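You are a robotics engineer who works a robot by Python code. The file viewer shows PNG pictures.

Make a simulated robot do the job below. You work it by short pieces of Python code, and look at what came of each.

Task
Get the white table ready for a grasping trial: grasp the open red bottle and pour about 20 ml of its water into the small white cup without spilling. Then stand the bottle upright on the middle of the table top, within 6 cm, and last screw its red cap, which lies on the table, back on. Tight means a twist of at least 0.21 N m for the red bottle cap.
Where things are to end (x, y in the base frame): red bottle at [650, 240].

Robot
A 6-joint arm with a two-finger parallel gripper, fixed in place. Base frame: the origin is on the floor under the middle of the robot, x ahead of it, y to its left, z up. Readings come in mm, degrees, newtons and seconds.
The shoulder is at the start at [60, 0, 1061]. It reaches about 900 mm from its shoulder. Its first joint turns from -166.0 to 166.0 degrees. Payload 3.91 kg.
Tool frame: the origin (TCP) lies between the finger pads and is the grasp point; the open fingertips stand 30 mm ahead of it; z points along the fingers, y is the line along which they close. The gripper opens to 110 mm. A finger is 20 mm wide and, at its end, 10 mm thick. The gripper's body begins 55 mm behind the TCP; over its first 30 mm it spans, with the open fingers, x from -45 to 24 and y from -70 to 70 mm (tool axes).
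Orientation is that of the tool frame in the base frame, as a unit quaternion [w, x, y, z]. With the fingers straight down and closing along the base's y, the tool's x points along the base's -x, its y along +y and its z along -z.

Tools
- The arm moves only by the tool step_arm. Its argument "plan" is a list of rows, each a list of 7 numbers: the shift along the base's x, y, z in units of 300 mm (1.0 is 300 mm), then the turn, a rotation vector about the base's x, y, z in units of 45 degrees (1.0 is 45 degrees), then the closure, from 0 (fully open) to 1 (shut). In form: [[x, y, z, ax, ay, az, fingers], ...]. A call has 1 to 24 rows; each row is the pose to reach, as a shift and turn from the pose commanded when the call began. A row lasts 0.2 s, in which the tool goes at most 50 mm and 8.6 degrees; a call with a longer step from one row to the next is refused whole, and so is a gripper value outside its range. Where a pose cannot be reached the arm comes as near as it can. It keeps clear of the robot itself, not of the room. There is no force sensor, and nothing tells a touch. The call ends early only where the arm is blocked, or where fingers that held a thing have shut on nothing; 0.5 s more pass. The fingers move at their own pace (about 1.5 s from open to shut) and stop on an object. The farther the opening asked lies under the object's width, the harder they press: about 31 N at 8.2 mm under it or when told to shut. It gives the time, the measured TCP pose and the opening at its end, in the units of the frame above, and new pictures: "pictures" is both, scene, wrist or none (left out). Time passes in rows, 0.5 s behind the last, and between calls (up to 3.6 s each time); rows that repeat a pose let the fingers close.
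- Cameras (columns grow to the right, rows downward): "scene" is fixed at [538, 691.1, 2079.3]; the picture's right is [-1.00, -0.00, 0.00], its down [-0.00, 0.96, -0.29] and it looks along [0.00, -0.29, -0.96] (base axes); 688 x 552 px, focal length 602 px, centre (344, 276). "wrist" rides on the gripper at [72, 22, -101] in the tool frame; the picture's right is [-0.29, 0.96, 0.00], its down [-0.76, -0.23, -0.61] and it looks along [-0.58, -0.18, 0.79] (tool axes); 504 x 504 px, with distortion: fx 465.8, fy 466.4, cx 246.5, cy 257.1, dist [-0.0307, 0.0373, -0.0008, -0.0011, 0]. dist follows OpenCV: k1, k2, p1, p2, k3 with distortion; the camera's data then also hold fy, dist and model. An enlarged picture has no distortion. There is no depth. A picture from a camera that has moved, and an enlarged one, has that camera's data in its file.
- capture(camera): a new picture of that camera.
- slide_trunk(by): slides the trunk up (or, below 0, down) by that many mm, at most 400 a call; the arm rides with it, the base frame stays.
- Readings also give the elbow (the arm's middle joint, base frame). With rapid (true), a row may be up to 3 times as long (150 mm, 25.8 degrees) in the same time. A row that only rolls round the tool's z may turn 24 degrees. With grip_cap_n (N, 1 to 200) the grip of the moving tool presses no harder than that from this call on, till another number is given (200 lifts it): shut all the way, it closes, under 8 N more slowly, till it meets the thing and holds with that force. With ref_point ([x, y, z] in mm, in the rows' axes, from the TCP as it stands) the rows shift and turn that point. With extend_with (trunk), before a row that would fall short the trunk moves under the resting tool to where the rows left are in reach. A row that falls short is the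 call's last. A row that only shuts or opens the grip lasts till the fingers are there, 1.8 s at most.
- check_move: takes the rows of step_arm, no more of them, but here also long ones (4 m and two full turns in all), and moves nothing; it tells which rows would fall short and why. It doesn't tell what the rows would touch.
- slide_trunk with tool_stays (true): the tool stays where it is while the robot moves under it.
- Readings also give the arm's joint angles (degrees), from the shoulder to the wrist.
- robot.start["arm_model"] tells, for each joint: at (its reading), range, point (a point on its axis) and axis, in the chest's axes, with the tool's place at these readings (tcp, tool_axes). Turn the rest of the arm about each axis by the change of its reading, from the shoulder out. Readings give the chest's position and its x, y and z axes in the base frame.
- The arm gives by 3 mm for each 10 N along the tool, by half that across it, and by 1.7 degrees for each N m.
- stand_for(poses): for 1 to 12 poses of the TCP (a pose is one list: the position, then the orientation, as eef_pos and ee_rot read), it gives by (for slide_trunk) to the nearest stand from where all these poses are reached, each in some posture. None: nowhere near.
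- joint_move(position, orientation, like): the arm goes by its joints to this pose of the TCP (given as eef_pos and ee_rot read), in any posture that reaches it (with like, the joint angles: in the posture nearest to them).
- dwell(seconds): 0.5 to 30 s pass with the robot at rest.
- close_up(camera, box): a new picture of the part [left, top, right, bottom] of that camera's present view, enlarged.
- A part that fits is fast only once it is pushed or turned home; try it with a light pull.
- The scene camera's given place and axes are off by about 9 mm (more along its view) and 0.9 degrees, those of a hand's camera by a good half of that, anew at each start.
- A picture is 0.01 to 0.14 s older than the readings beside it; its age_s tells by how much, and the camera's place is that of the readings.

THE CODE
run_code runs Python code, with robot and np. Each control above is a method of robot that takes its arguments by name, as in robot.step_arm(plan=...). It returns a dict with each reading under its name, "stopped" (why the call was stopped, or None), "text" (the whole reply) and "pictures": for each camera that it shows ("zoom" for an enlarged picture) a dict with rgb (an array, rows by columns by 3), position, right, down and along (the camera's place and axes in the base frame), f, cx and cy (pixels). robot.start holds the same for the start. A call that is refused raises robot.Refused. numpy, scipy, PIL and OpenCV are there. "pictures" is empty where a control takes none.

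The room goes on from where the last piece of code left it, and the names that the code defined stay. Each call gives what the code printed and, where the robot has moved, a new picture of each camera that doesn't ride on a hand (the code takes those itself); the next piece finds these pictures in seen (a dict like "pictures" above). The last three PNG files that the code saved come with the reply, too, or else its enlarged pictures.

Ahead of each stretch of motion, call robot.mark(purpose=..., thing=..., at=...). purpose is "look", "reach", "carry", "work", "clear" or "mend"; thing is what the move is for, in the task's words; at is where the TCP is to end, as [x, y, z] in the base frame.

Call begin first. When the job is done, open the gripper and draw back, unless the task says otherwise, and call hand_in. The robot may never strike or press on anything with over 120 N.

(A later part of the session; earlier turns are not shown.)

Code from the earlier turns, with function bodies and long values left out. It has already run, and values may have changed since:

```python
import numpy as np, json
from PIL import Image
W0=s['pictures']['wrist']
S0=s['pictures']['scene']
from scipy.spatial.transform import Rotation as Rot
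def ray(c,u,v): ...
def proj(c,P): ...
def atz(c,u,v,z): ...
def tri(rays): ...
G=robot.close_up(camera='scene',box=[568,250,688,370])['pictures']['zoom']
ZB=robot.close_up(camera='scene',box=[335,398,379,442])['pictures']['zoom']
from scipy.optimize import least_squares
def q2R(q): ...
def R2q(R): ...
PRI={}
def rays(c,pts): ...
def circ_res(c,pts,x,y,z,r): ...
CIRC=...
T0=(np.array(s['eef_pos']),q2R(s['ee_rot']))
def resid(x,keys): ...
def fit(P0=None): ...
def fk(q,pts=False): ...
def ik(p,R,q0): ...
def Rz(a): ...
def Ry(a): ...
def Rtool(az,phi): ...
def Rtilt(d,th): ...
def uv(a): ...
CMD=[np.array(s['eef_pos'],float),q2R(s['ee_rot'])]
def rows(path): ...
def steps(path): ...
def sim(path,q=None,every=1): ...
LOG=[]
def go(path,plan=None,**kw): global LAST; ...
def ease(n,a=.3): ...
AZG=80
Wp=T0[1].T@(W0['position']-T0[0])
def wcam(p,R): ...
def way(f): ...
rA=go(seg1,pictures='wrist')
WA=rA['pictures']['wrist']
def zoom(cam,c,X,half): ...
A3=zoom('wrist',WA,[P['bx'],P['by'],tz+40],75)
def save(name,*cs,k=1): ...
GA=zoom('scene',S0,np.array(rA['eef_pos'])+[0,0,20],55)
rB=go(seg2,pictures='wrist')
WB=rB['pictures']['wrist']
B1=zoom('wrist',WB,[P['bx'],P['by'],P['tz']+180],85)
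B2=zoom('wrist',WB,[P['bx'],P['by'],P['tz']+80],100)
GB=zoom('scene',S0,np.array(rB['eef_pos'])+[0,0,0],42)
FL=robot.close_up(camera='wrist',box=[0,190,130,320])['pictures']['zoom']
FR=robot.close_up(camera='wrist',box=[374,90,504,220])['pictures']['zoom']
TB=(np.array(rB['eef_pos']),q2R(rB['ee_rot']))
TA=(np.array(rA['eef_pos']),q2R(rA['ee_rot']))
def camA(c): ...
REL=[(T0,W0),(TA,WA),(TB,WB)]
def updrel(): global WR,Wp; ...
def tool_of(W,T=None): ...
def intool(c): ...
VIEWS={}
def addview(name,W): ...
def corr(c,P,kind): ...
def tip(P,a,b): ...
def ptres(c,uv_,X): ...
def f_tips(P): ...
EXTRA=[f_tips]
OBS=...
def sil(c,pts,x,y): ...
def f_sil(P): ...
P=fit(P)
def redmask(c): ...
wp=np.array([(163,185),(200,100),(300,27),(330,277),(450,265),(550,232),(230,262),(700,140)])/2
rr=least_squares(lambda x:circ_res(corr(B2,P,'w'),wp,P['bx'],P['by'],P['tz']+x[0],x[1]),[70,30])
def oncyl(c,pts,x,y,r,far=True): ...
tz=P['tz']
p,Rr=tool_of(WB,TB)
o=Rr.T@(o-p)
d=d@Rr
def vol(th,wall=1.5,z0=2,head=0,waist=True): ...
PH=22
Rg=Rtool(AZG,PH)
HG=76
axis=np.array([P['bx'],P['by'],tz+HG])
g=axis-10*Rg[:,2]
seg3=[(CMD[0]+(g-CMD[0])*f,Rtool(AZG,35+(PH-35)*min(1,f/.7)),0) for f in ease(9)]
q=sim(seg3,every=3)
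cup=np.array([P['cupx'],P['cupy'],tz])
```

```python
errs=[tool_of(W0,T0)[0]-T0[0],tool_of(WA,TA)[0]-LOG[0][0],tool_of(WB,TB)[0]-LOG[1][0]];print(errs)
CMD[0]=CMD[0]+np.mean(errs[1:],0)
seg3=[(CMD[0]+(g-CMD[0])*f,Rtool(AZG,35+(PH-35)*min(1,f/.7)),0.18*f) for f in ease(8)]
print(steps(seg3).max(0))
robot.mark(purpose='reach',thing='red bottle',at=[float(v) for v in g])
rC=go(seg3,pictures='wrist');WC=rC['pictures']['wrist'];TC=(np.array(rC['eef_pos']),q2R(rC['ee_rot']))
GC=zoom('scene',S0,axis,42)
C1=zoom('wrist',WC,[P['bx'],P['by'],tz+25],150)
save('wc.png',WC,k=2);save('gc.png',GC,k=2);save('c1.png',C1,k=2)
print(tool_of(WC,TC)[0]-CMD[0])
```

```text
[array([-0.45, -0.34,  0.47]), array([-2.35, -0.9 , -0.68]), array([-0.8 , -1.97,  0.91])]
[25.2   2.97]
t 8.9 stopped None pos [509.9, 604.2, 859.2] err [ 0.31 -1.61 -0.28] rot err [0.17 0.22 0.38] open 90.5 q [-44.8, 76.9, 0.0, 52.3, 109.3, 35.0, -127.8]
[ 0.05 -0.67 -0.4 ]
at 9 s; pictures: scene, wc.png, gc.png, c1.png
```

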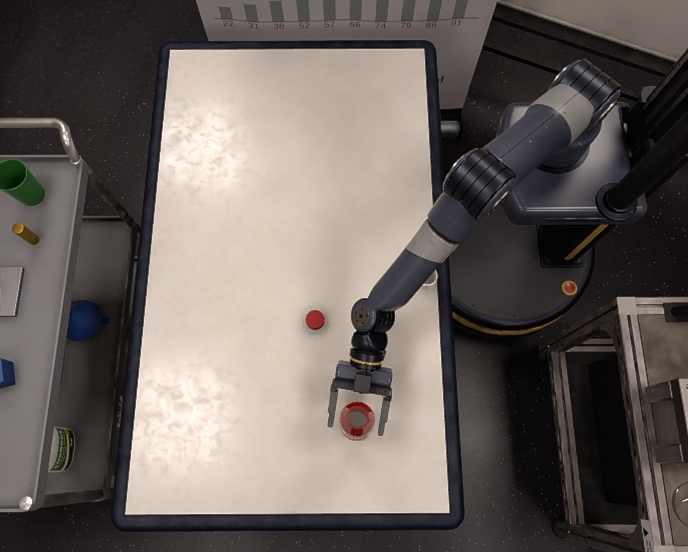

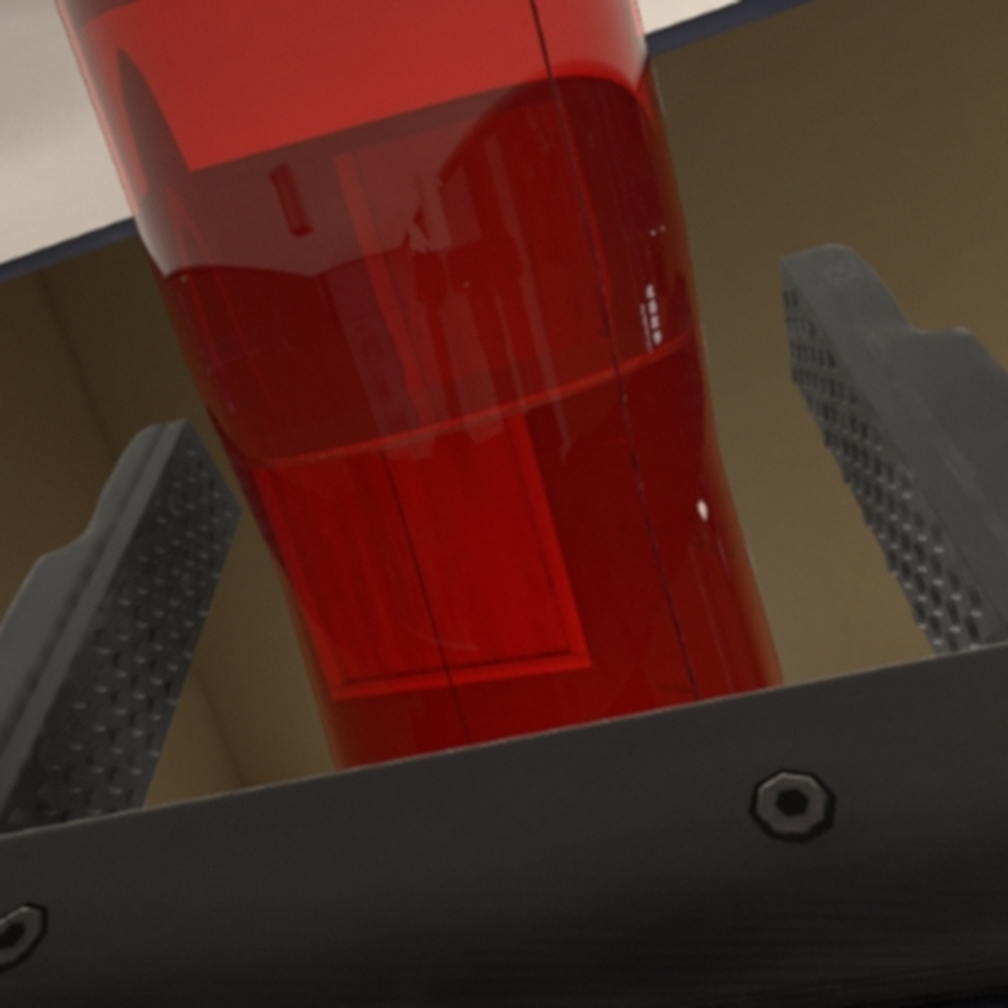

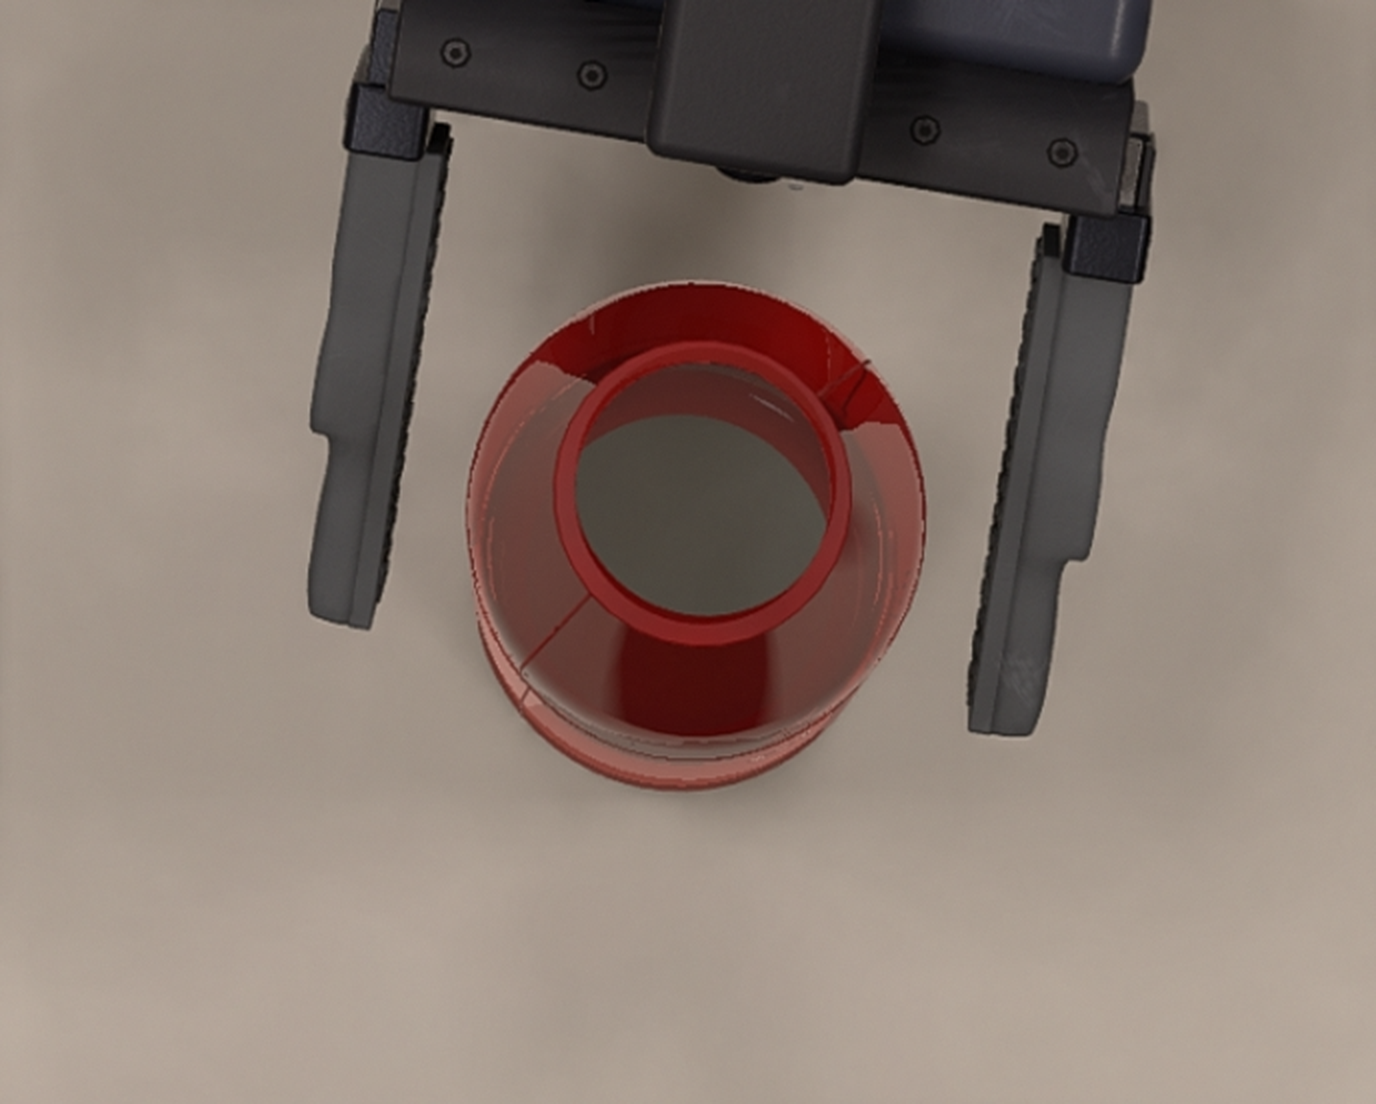

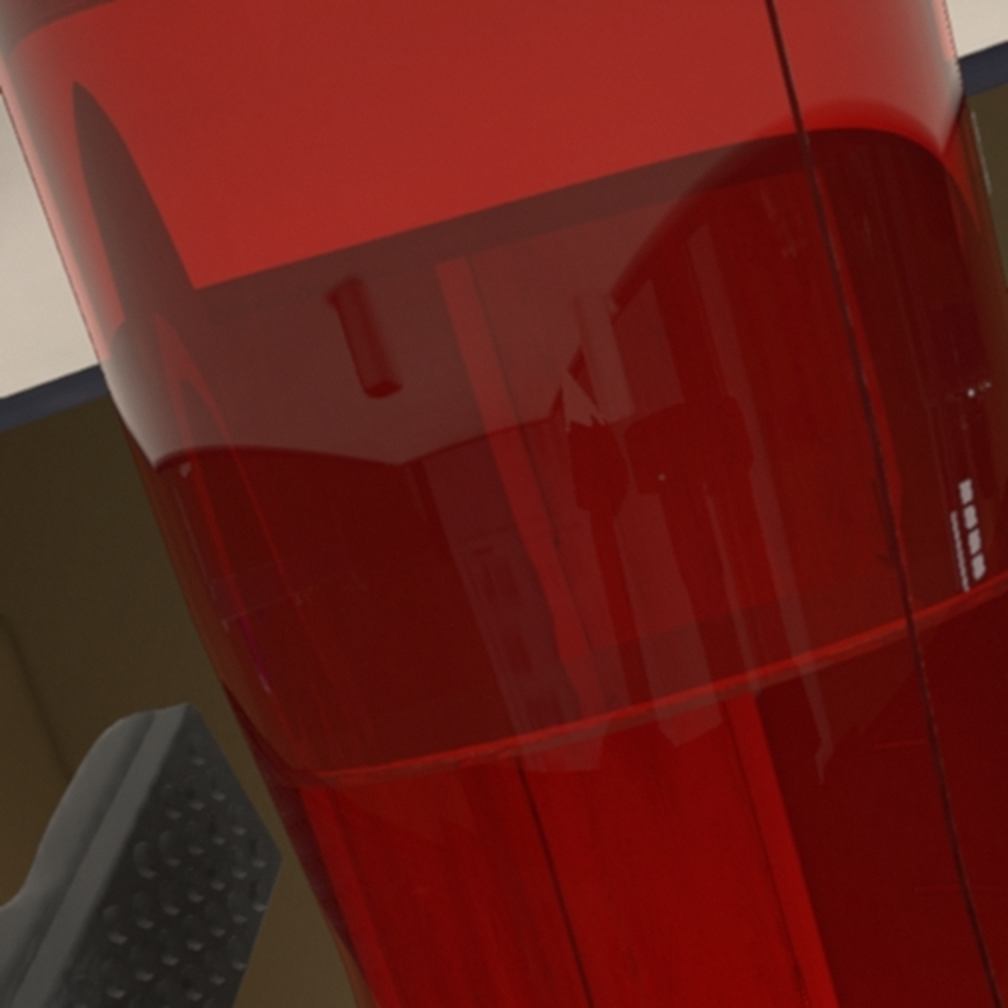

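```python
REL.append((TC,WC));updrel();addview('vC',WC)
def f_c(P):
    R=[];p,Rr=tool_of(WC,TC)
    for u,b in (((371,630),-1),((969,732),1)):
        R.append(ptres(corr(GC,P,'s'),np.array(u)/2,p+Rr@(tip(P,-1,b)-[0,b*(109.9-90.5)/2,0]))/.7)
    r,z=sil(corr(WC,P,'w'),np.array([(55,2),(638,2)])/2,P['bx'],P['by']);R.append((abs(r)-P['br'])/.2)
    r,z=sil(corr(WC,P,'w'),np.array([(337,762),(780,682)])/2,P['bx'],P['by']);R.append([r.sum()/.4])
    return np.concatenate(R)
EXTRA.append(f_c);P=fit(P);tz=P['tz']
p,Rr=tool_of(WC,TC);off=Rr.T@(np.array([P['bx'],P['by'],tz+HG])-p);print('axis in tool',off)
if abs(off[1])<1.5:
    rD=go([(CMD[0],CMD[1],1)],pictures='wrist',grip_cap_n=27);WD=rD['pictures']['wrist'];TD=(np.array(rD['eef_pos']),q2R(rD['ee_rot']))
    GD=zoom('scene',S0,axis,42)
    save('wd.png',WD,k=2);save('gd.png',GD,k=2);print(GC['cx'],GC['cy'],GD['cx'],GD['cy'])
```

```text
chi2 94.60667626642746 125
sx=-0.79±1.55, sy=4.72±1.35, sz=-16.56±1.42, sa=0.80±0.06, sb=0.21±0.08, sc=0.36±0.07, wx=-0.37±0.34, wy=-2.40±0.42, wz=5.79±0.62, wa=-0.39±0.12, wb=0.40±0.10, wc=-0.30±0.07, tz=779.89±1.68, tw=330.27±0.60, tl=562.49±1.04, tx=651.94±0.81, ty=229.14±0.97, tyaw=0.01±0.08, cupx=349.20±0.47, cupy=295.87±0.67, cupr=23.33±0.10, cupri=20.37±0.10, cuph=33.80±0.36, bx=511.56±0.32, by=615.19±0.49, br=33.09±0.13, bH=204.56±1.60, nr=17.85±0.09, nri=17.00±20.00, bS=144.83±2.07, capx=598.52±0.56, capy=390.12±0.64, capr=20.99±0.13, caph=18.13±0.43, v0x=0.31±0.53, v0y=-0.27±0.54, v0z=0.42±0.52, v0a=0.09±0.06, v0b=0.03±0.06, v0c=-0.12±0.06, vAx=0.26±0.51, vAy=-0.14±0.52, vAz=-0.43±0.47, vAa=-0.07±0.07, vAb=0.03±0.06, vAc=0.03±0.06, vBx=-0.36±0.40, vBy=0.26±0.58, vBz=0.22±0.53, vBa=-0.03±0.08, vBb=-0.03±0.07, vBc=0.01±0.07, fx=9.68±0.14, fy=55.57±0.21, fz=29.62±0.46, fH=184.04±1.61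, fr=20.79±0.08, vCx=-0.50±0.38, vCy=0.13±0.58, vCz=0.08±0.50, vCa=-0.01±0.08, vCb=-0.03±0.08, vCc=0.04±0.07
axis in tool [-0.87 -0.17 10.81]
t 10.2 stopped None pos [510.0, 604.7, 859.3] err [ 0.41 -1.11 -0.18] rot err [-0.22 -0.11  0.33] open 65.1 q [-44.9, 76.9, 0.0, 52.3, 109.3, 34.7, -128.0]
262.1 -680.6 262.1 -674.1
at 10 s; pictures: scene, wd.png, gd.png
```

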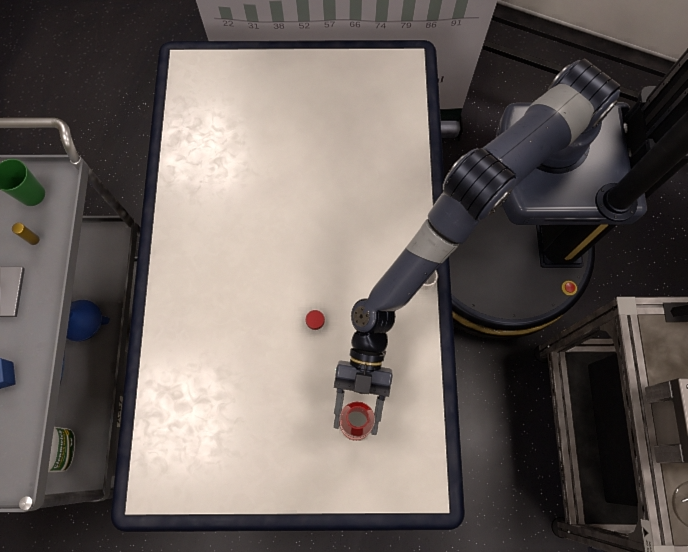

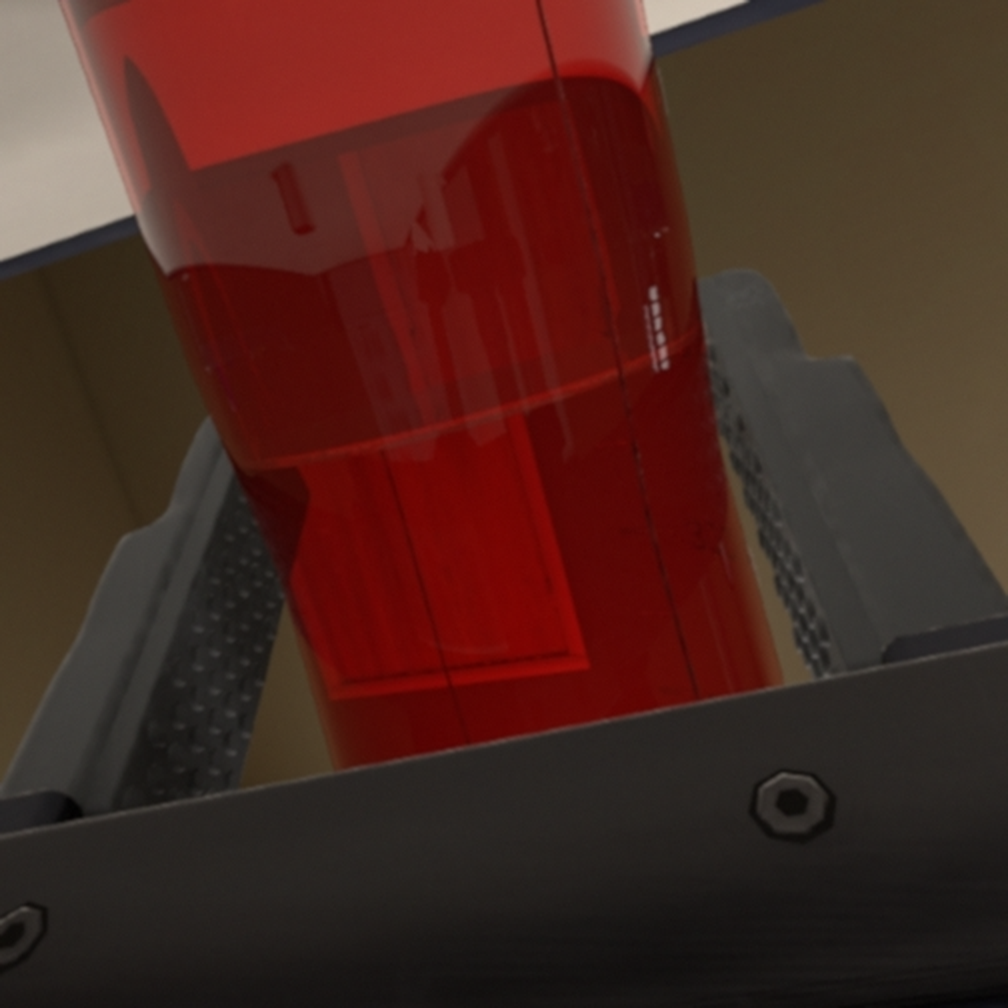

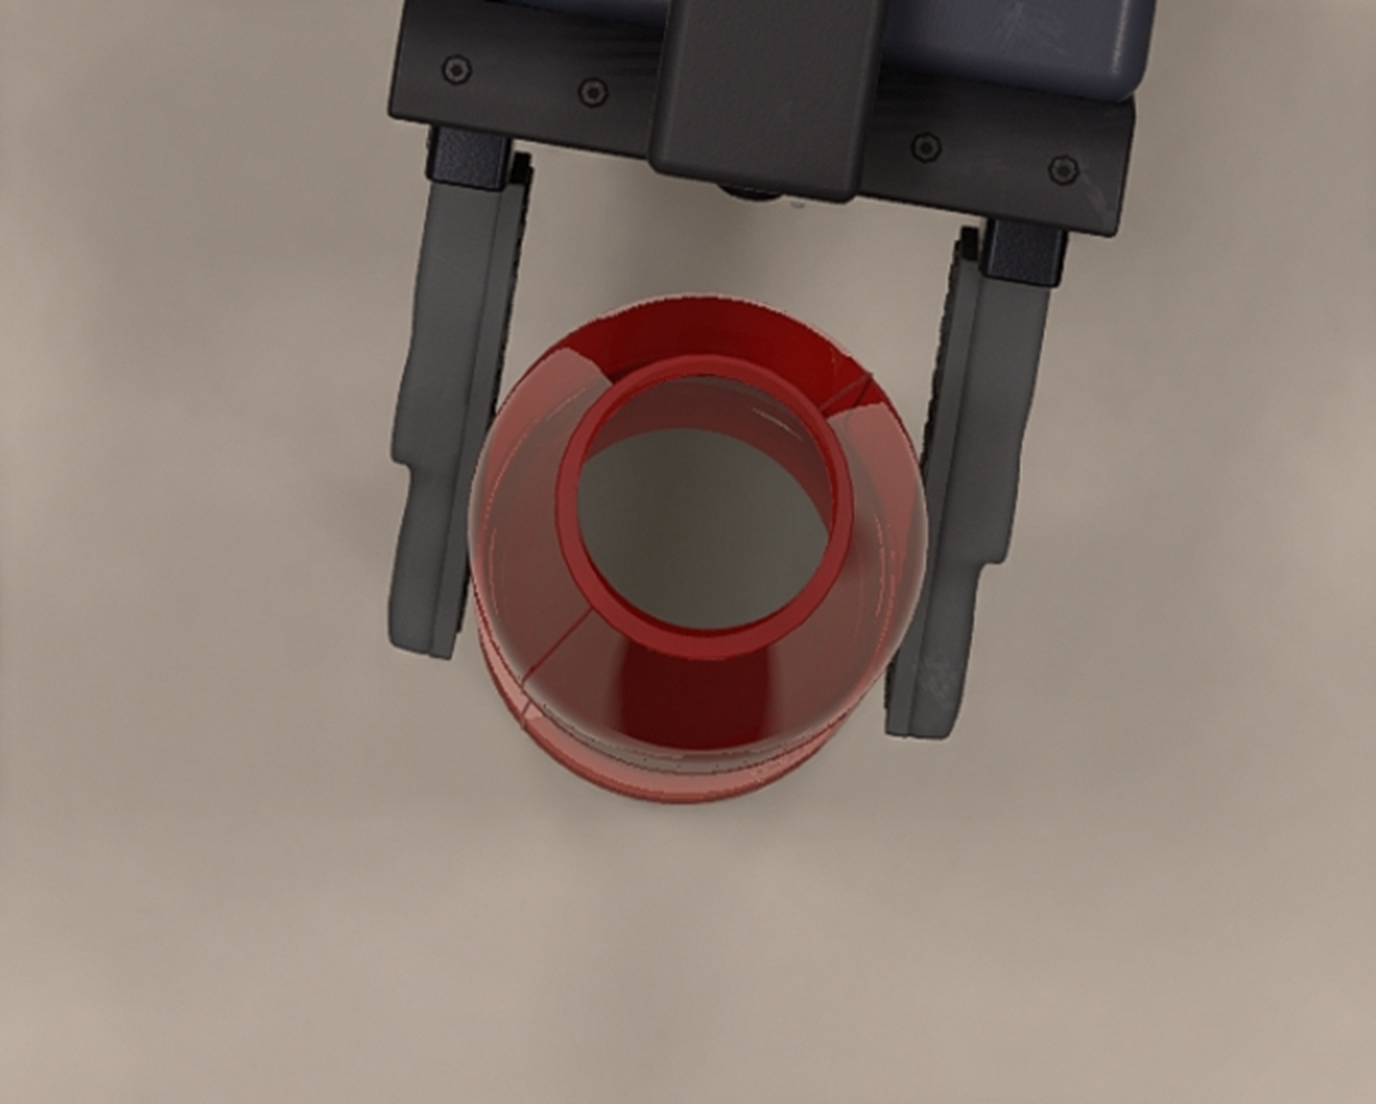

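```python
REL.append((TD,WD));updrel()
pD,RDm=tool_of(WD,TD);print(pD-CMD[0],np.degrees(Rot.from_matrix(RDm@CMD[1].T).as_rotvec()))
B0=np.array([P['bx']-.3,P['by'],tz]);RB0=Rz(AZG)
HP=RB0.T@(pD-B0);HR=RB0.T@CMD[1];HRm=RB0.T@RDm;print('hand in bottle',HP)
GRASP_CMD=(CMD[0].copy(),CMD[1].copy())
LIP=np.array([17.85,0,P['bH']])
def Rb_(th,d=AZG):return Rz(d)@Ry(th)
def by_lip(lip,th,d=AZG):
    Rb=Rb_(th,d);return (lip+Rb@(HP-LIP),Rb@HR,1)
def low(p,R):
    Rb=R@HR.T;b=p-Rb@HP;return (b+Rb@[33,0,0])
cup=np.array([P['cupx'],P['cupy'],tz]);L0=cup-7*uv(AZG)
end=by_lip(L0-6*uv(AZG)+[0,0,108],72)
seg4=[]
for f in ease(24,.3):
    th=72*np.clip((f-.12)/.88,0,1)**1.3
    fx=np.clip((f-.01)/.99,0,1)
    p=CMD[0]+(end[0]-CMD[0])*np.array([fx**1.6,fx,fx])
    p[2]+=75*(1-np.exp(-f/.07))*(1-f**3)
    seg4.append((p,Rb_(th)@HR,1))
for p,R,_ in seg4:print(p,low(p,R)-[0,0,tz])
print(steps(seg4).max(0));sim(seg4,every=3);print(robot.check_move(plan=rows(seg4))['text'])
```

```text
[ 0.2  -0.41 -0.32] [-0.17 -0.12  0.34]
hand in bottle [-9.9  -0.25 79.28]
[509.59 605.81 865.72] [516.79 648.1    6.55]
[509.4  599.72 881.05] [516.6  642.01  21.88]
[508.44 587.1  899.1 ] [515.65 629.4   39.93]
[506.4  570.35 914.46] [513.61 612.64  55.3 ]
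[503.06 550.24 925.05] [510.19 592.14  65.67]
[498.33 527.73 931.31] [504.98 566.86  70.49]
[492.35 503.9  934.58] [498.3  539.08  71.91]
[485.37 479.76 936.01] [490.49 510.23  71.44]
[477.53 455.61 936.33] [481.72 480.78  69.99]
[468.9  431.47 935.87] [472.06 450.83  68.  ]
[459.52 407.33 934.74] [461.57 420.43  65.69]
[449.42 383.18 932.96] [450.3  389.64  63.17]
[438.64 359.04 930.51] [438.3  358.53  60.49]
[427.22 334.9  927.34] [425.6  327.17  57.65]
[415.16 310.75 923.38] [412.24 295.61  54.68]
[402.5  286.61 918.57] [398.25 263.95  51.54]
[389.25 262.47 912.85] [383.67 232.26  48.22]
[375.63 238.67 906.25] [368.75 201.09  44.72]
[362.31 216.26 899.11] [354.23 171.87  41.19]
[350.05 196.3  891.94] [340.93 146.01  37.81]
[339.6  179.74 885.39] [329.64 124.71  34.8 ]
[331.62 167.35 880.11] [321.06 108.9   32.42]
[326.65 159.73 876.71] [315.73  99.23  30.89]
[325.01 157.24 875.57] [313.97  96.08  30.38]
[28.2   5.16]
0 [509.59 605.81 865.72] [ -45.13   76.48    0.     52.17  108.96   34.11 -127.18] 0.0
3 [506.4  570.35 914.46] [ -42.82   67.39    0.     62.35  108.15   36.16 -127.99] 0.0
6 [492.35 503.9  934.58] [ -38.97   57.82    0.     75.62  102.57   36.8  -127.22] 0.0
9 [468.9  431.47 935.87] [ -35.53   48.97    0.     86.73   87.34   33.64 -117.9 ] 0.0
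12 [438.64 359.04 930.51] [ -33.     41.2     0.     95.71   65.11   30.66 -101.41] 0.0
15 [402.5  286.61 918.57] [-31.65  35.16   0.   103.4   38.56  30.14 -80.21] 0.0
18 [362.31 216.26 899.11] [-31.64  32.03   0.   110.48  13.56  31.86 -59.58] 0.0
21 [331.62 167.35 880.11] [-32.38  32.32   0.   115.46  -2.21  33.35 -45.79] 0.0
23 [325.01 157.24 875.57] [-32.6   32.72   0.   116.5   -5.34  33.61 -42.91] 0.0
every row is in reach
at 10 s; pictures: scene
```

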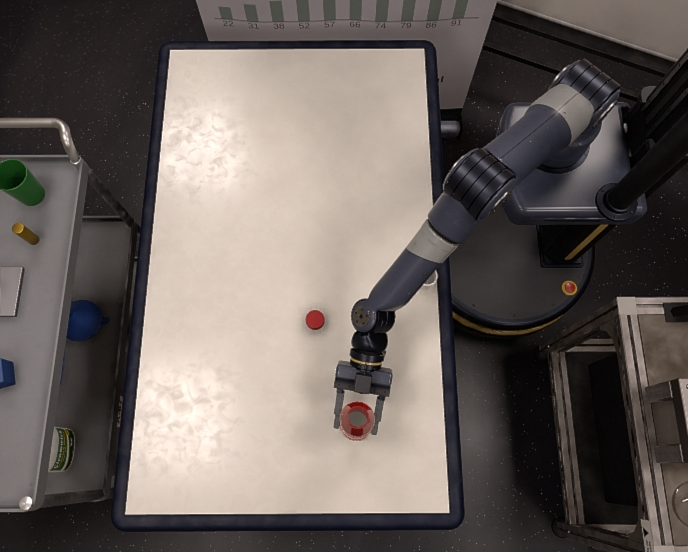

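```python
robot.mark(purpose='carry',thing='red bottle',at=[float(v) for v in seg4[-1][0]])
rE=go(seg4,pictures='wrist');WE=rE['pictures']['wrist'];TE=(np.array(rE['eef_pos']),q2R(rE['ee_rot']))
from PIL import ImageDraw
def circle(C,Rm,r,n=72):
    a=np.linspace(0,2*np.pi,n);return C+np.stack([r*np.cos(a),r*np.sin(a),0*a],1)@Rm.T
def overlay(name,c,kind,curves,k=2,gain=1):
    im=Image.fromarray(np.clip(c['rgb']*float(gain),0,255).astype('uint8'));im=im.resize((int(im.width*k),int(im.height*k)),Image.LANCZOS);D=ImageDraw.Draw(im)
    for X in curves:
        for u,v in proj(corr(c,P,kind),X)*k:D.ellipse([u-1,v-1,u+1,v+1],fill=(0,255,0))
    im.save(name)
def bottle_pose(p,R):
    Rb=R@HRm.T;return p-Rb@HP,Rb
def bcurves(b,Rb):return [circle(b+Rb@[0,0,z],Rb,r) for z,r in ((0,P['br']),(147,P['br']),(P['fH'],P['fr']),(P['bH'],P['nr']))]
I3=np.eye(3)
cupc=lambda:[circle(cup+[0,0,P['cuph']],I3,P['cupr']),circle(cup+[0,0,P['cuph']],I3,P['cupri'])]
b,Rb=bottle_pose(*tool_of(WE,TE));print('tilt',np.degrees(np.arccos(Rb[2,2])),'lip',b+Rb@LIP-cup)
E1=zoom('scene',S0,cup+[0,-30,50],35)
overlay('e1.png',E1,'s',bcurves(b,Rb)+cupc());save('we.png',WE,k=2)
```

```text
t 16.1 stopped None pos [325.8, 156.9, 875.9] err [ 0.79 -0.34  0.33] rot err [ 0.11  0.13 -0.07] open 65.1 q [-32.4, 32.4, 0.0, 116.6, -5.0, 33.9, -43.2]
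tilt 71.80715960528535 lip [ -1.42 -13.04 109.22]
at 16 s; pictures: scene, e1.png, we.png
```

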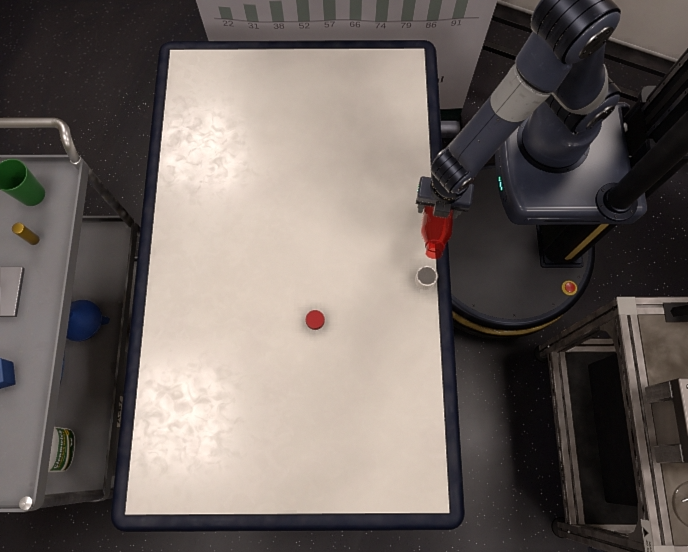

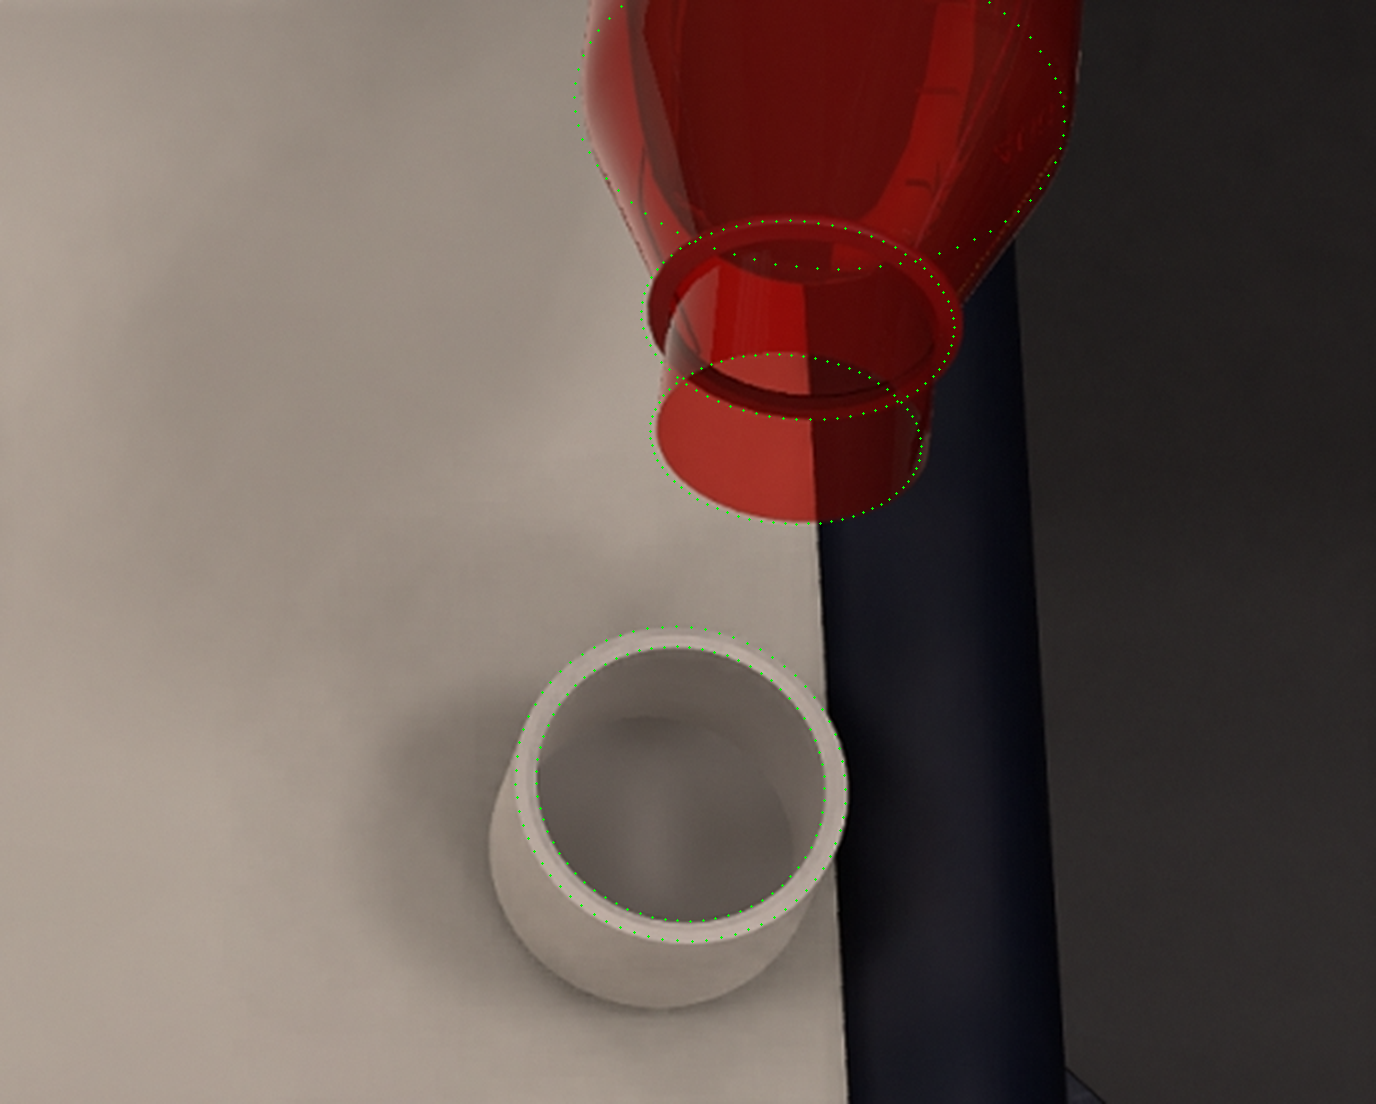

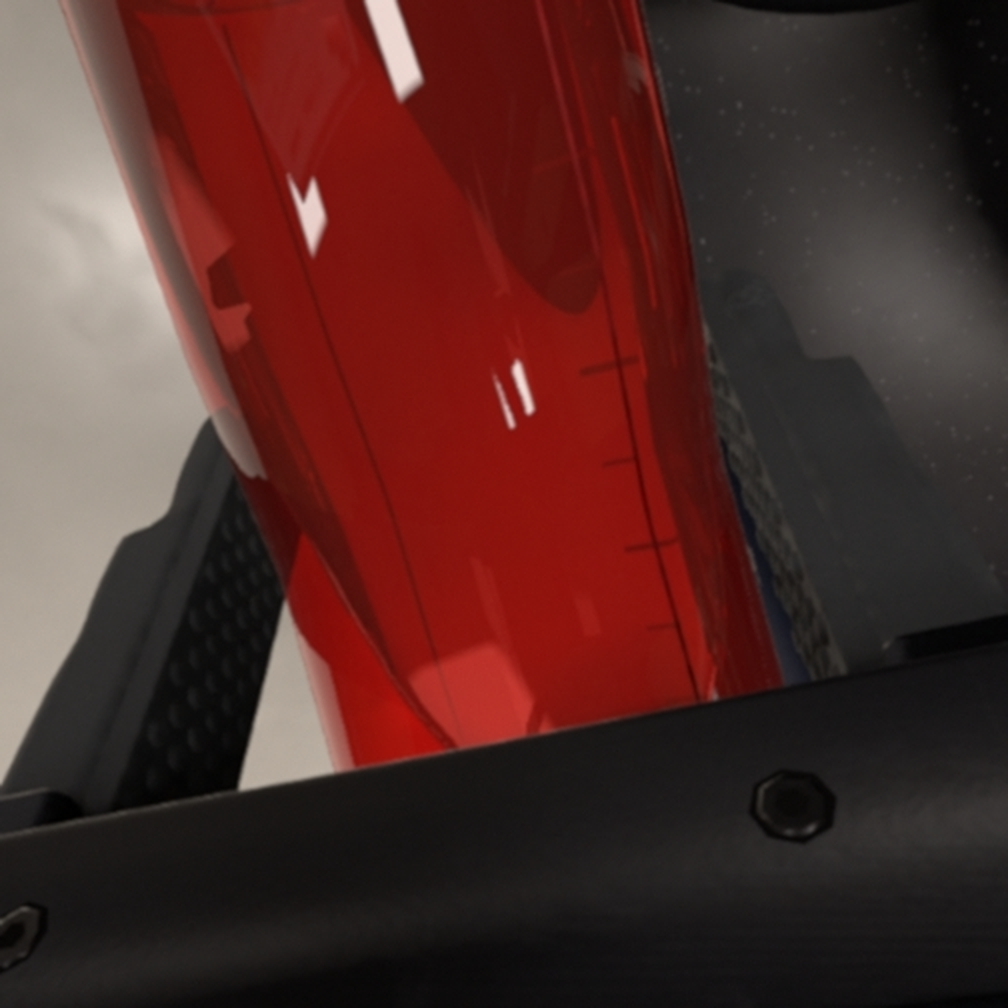

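```python
def liph(th):return max(47,15.2*np.sin(np.radians(th))+P['bH']*np.cos(np.radians(th))+11)
TH=72;LP=L0-6*uv(AZG)+[0,0,108]
def tilt_to(th,n,lp=None,hold=0):
    global TH,LP
    lp=L0+[0,0,liph(th)] if lp is None else lp
    path=[by_lip(LP+(lp-LP)*f,TH+(th-TH)*f) for f in ease(n,.45)];path+=[path[-1]]*hold
    r=go(path,pictures='wrist');TH,LP=th,lp
    W=r['pictures']['wrist'];T=(np.array(r['eef_pos']),q2R(r['ee_rot']));REL.append((T,W))
    b,Rb=bottle_pose(*tool_of(W,T));print('tilt',np.degrees(np.arccos(Rb[2,2])),'lip',b+Rb@LIP-cup)
    return r,W,b,Rb
robot.mark(purpose='work',thing='red bottle: pour 20 ml into the small white cup',at=[float(v) for v in by_lip(L0+[0,0,47],85.7)[0]])
r,W,b,Rb=tilt_to(79,6)
CB=[400,242,460,290]
def cupzoom():return robot.close_up(camera='scene',box=CB)['pictures']['zoom']
E2=cupzoom();save('e2.png',E2,k=2);save('we.png',W,k=1.5)
```

```text
t 17.6 stopped None pos [326.8, 162.1, 848.6] err [ 0.84 -0.5   0.42] rot err [ 0.13  0.47 -0.23] open 65.1 q [-35.9, 39.5, 0.0, 112.8, -12.2, 36.4, -33.5]
tilt 78.76496808015663 lip [ 0.44 -7.86 66.08]
at 18 s; pictures: scene, e2.png, we.png
```

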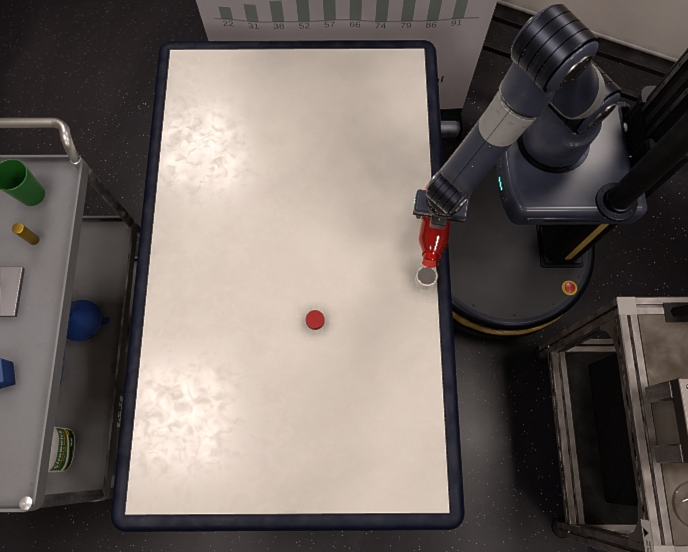

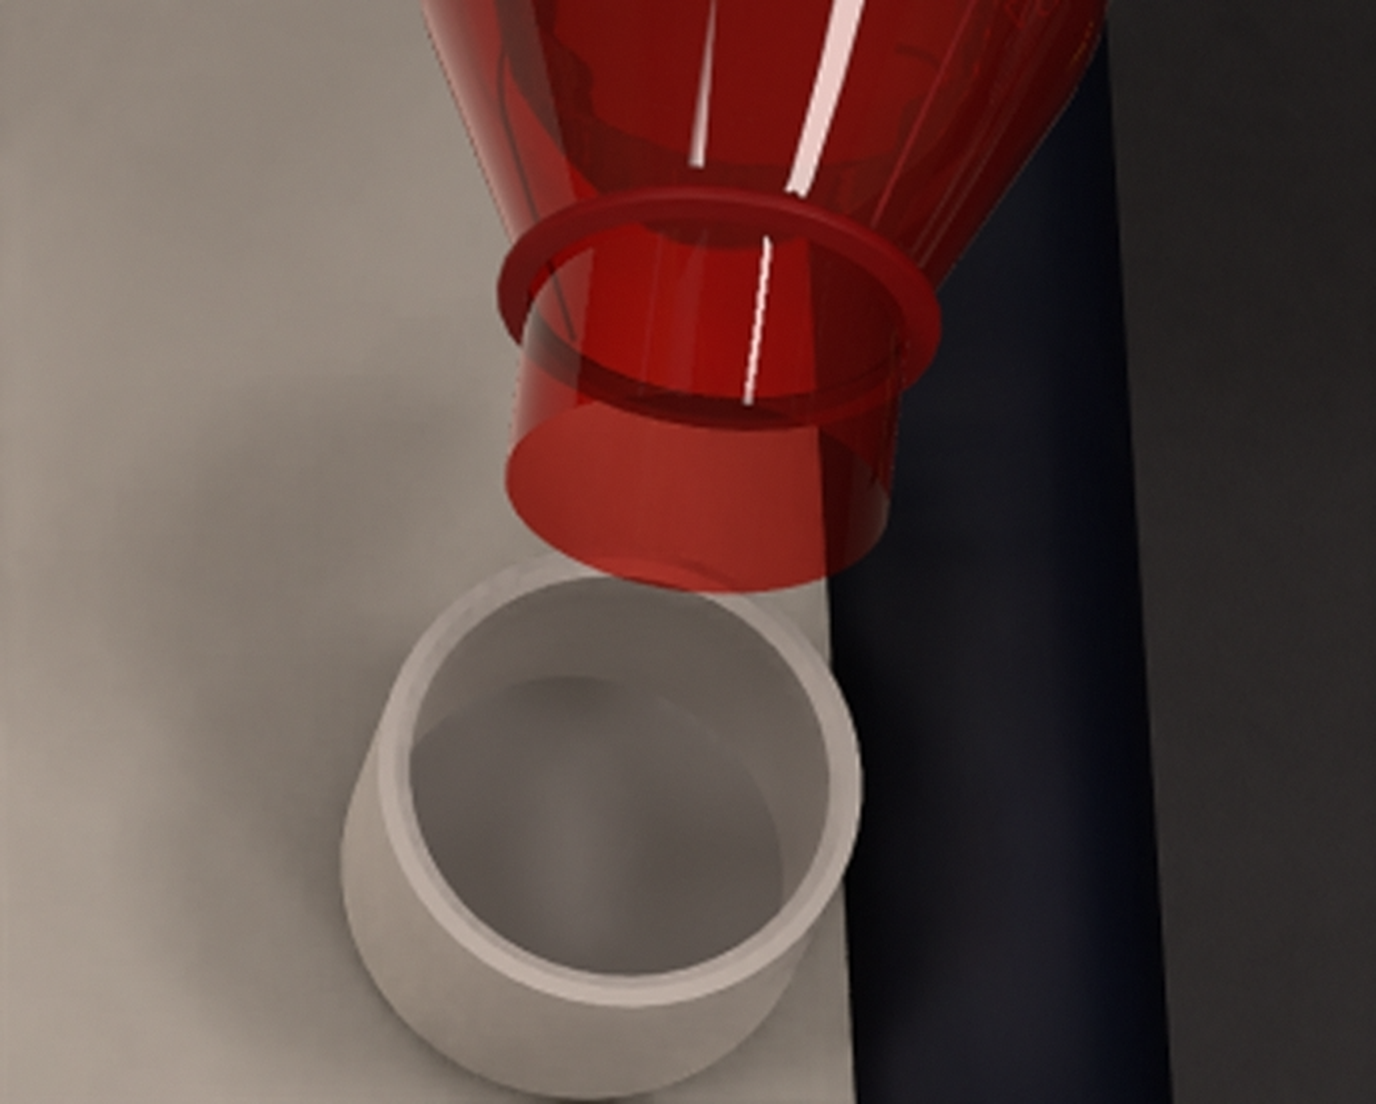

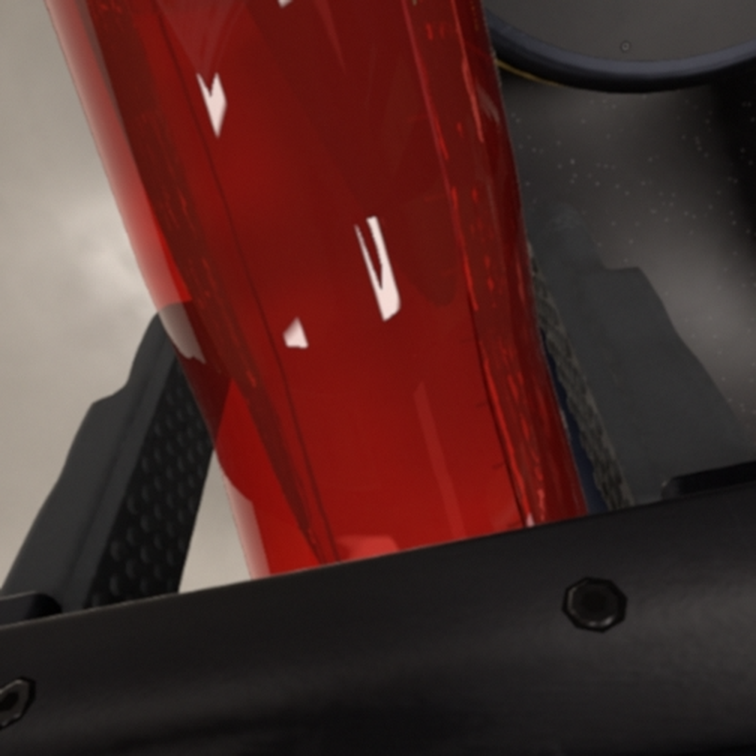

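```python
def level(c,pts):
    rr=least_squares(lambda x:circ_res(corr(c,P,'s'),pts,P['cupx'],P['cupy'],tz+x[0],P['cupri']),[10.]);return rr.x[0],rr.fun
print('floor',level(E2,np.array([(570,676),(640,686),(720,738),(770,815),(450,712)])/2))
print('rim',level(E2,np.array([(600,576),(828,775),(411,765),(625,975),(770,630)])/2))
def tongue(c,b,Rb,u):
    z=np.linspace(150,204.5,220);r=np.interp(z,[147,183,205],[33,17.85,17.85])-1.2
    X=b+np.stack([r,0*z,z],1)@Rb.T;v=proj(corr(c,P,'s'),X)[:,1];i=np.argmin(abs(v-u));print('tongue z',z[i],'below lip',X[-1,2]-X[i,2])
tongue(E2,b,Rb,124)
from scipy.optimize import brentq
for th in (78.76,82.3,83,84,85):print(th,brentq(lambda h:vol(th,1.2,6.5,h,False)[0]-190.5,-30,10))
r,W,b,Rb=tilt_to(82.5,6)
E3=cupzoom();save('e2.png',E3,k=2)
```

```text
floor (np.float64(1.907307821726553), array([-0.03,  0.15, -0.12, -0.11,  0.12]))
rim (np.float64(34.360658064426495), array([-0.24, -0.24,  0.05,  0.25,  0.59]))
tongue z 160.70091324200914 below lip 17.73790882232288
78.76 -12.801943974396265
82.3 -5.322527537439426
83 -3.8688384993202947
84 -1.8085227960677472
85 0.21484427007704474
t 19.7 stopped None pos [325.6, 162.2, 844.6] err [-0.43 -0.84  0.78] rot err [ 0.02  0.32 -0.34] open 65.1 q [-37.5, 41.4, 0.0, 110.8, -15.0, 39.8, -29.8]
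tilt 82.44835114495544 lip [ 0.27 -7.94 53.32]
at 20 s; pictures: scene, e2.png
```

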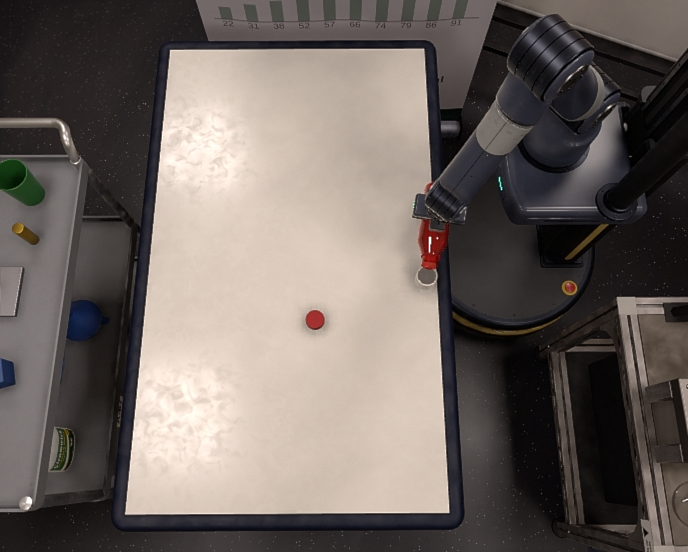

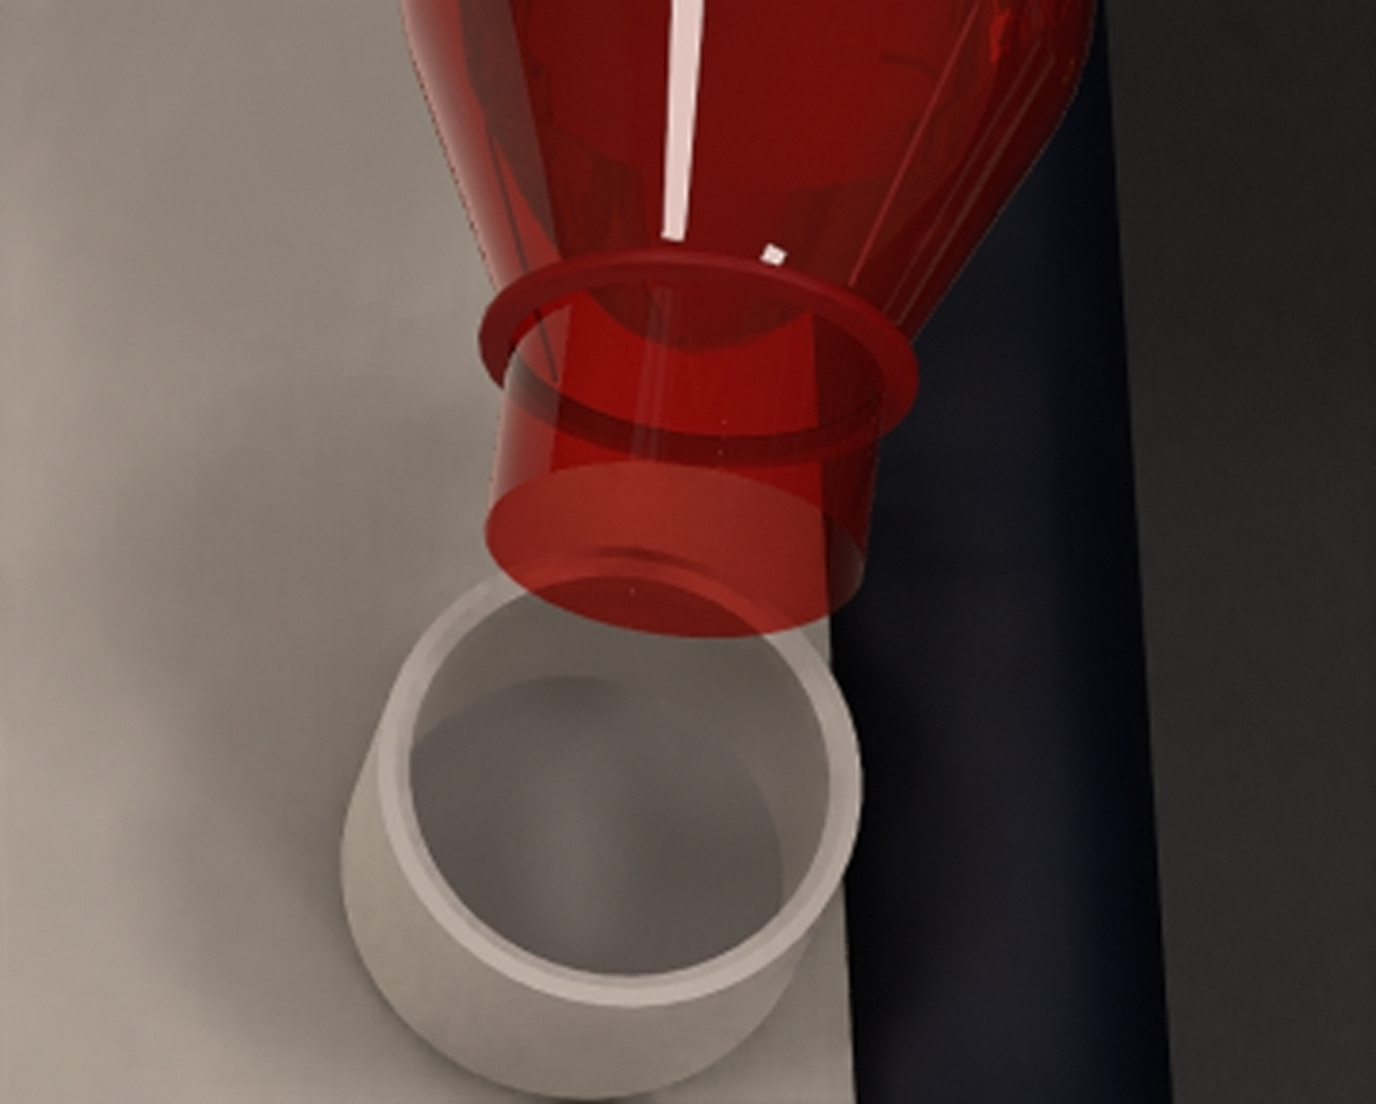

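```python
tongue(E3,b,Rb,176)
L0=cup-6*uv(AZG)+[-.8,0,0]
r,W,b,Rb=tilt_to(84.8,5)
E4=cupzoom();save('e2.png',E4,k=2)
```

```text
tongue z 171.89954337899542 below lip 8.915272184414903
t 21.5 stopped None pos [326.7, 164.9, 845.0] err [1.2  0.33 1.83] rot err [-0.17  0.16 -0.11] open 65.1 q [-38.7, 42.3, 0.0, 109.5, -16.4, 42.4, -27.7]
tilt 84.87039476752628 lip [ 0.01 -6.73 48.12]
at 21 s; pictures: scene, e2.png
```

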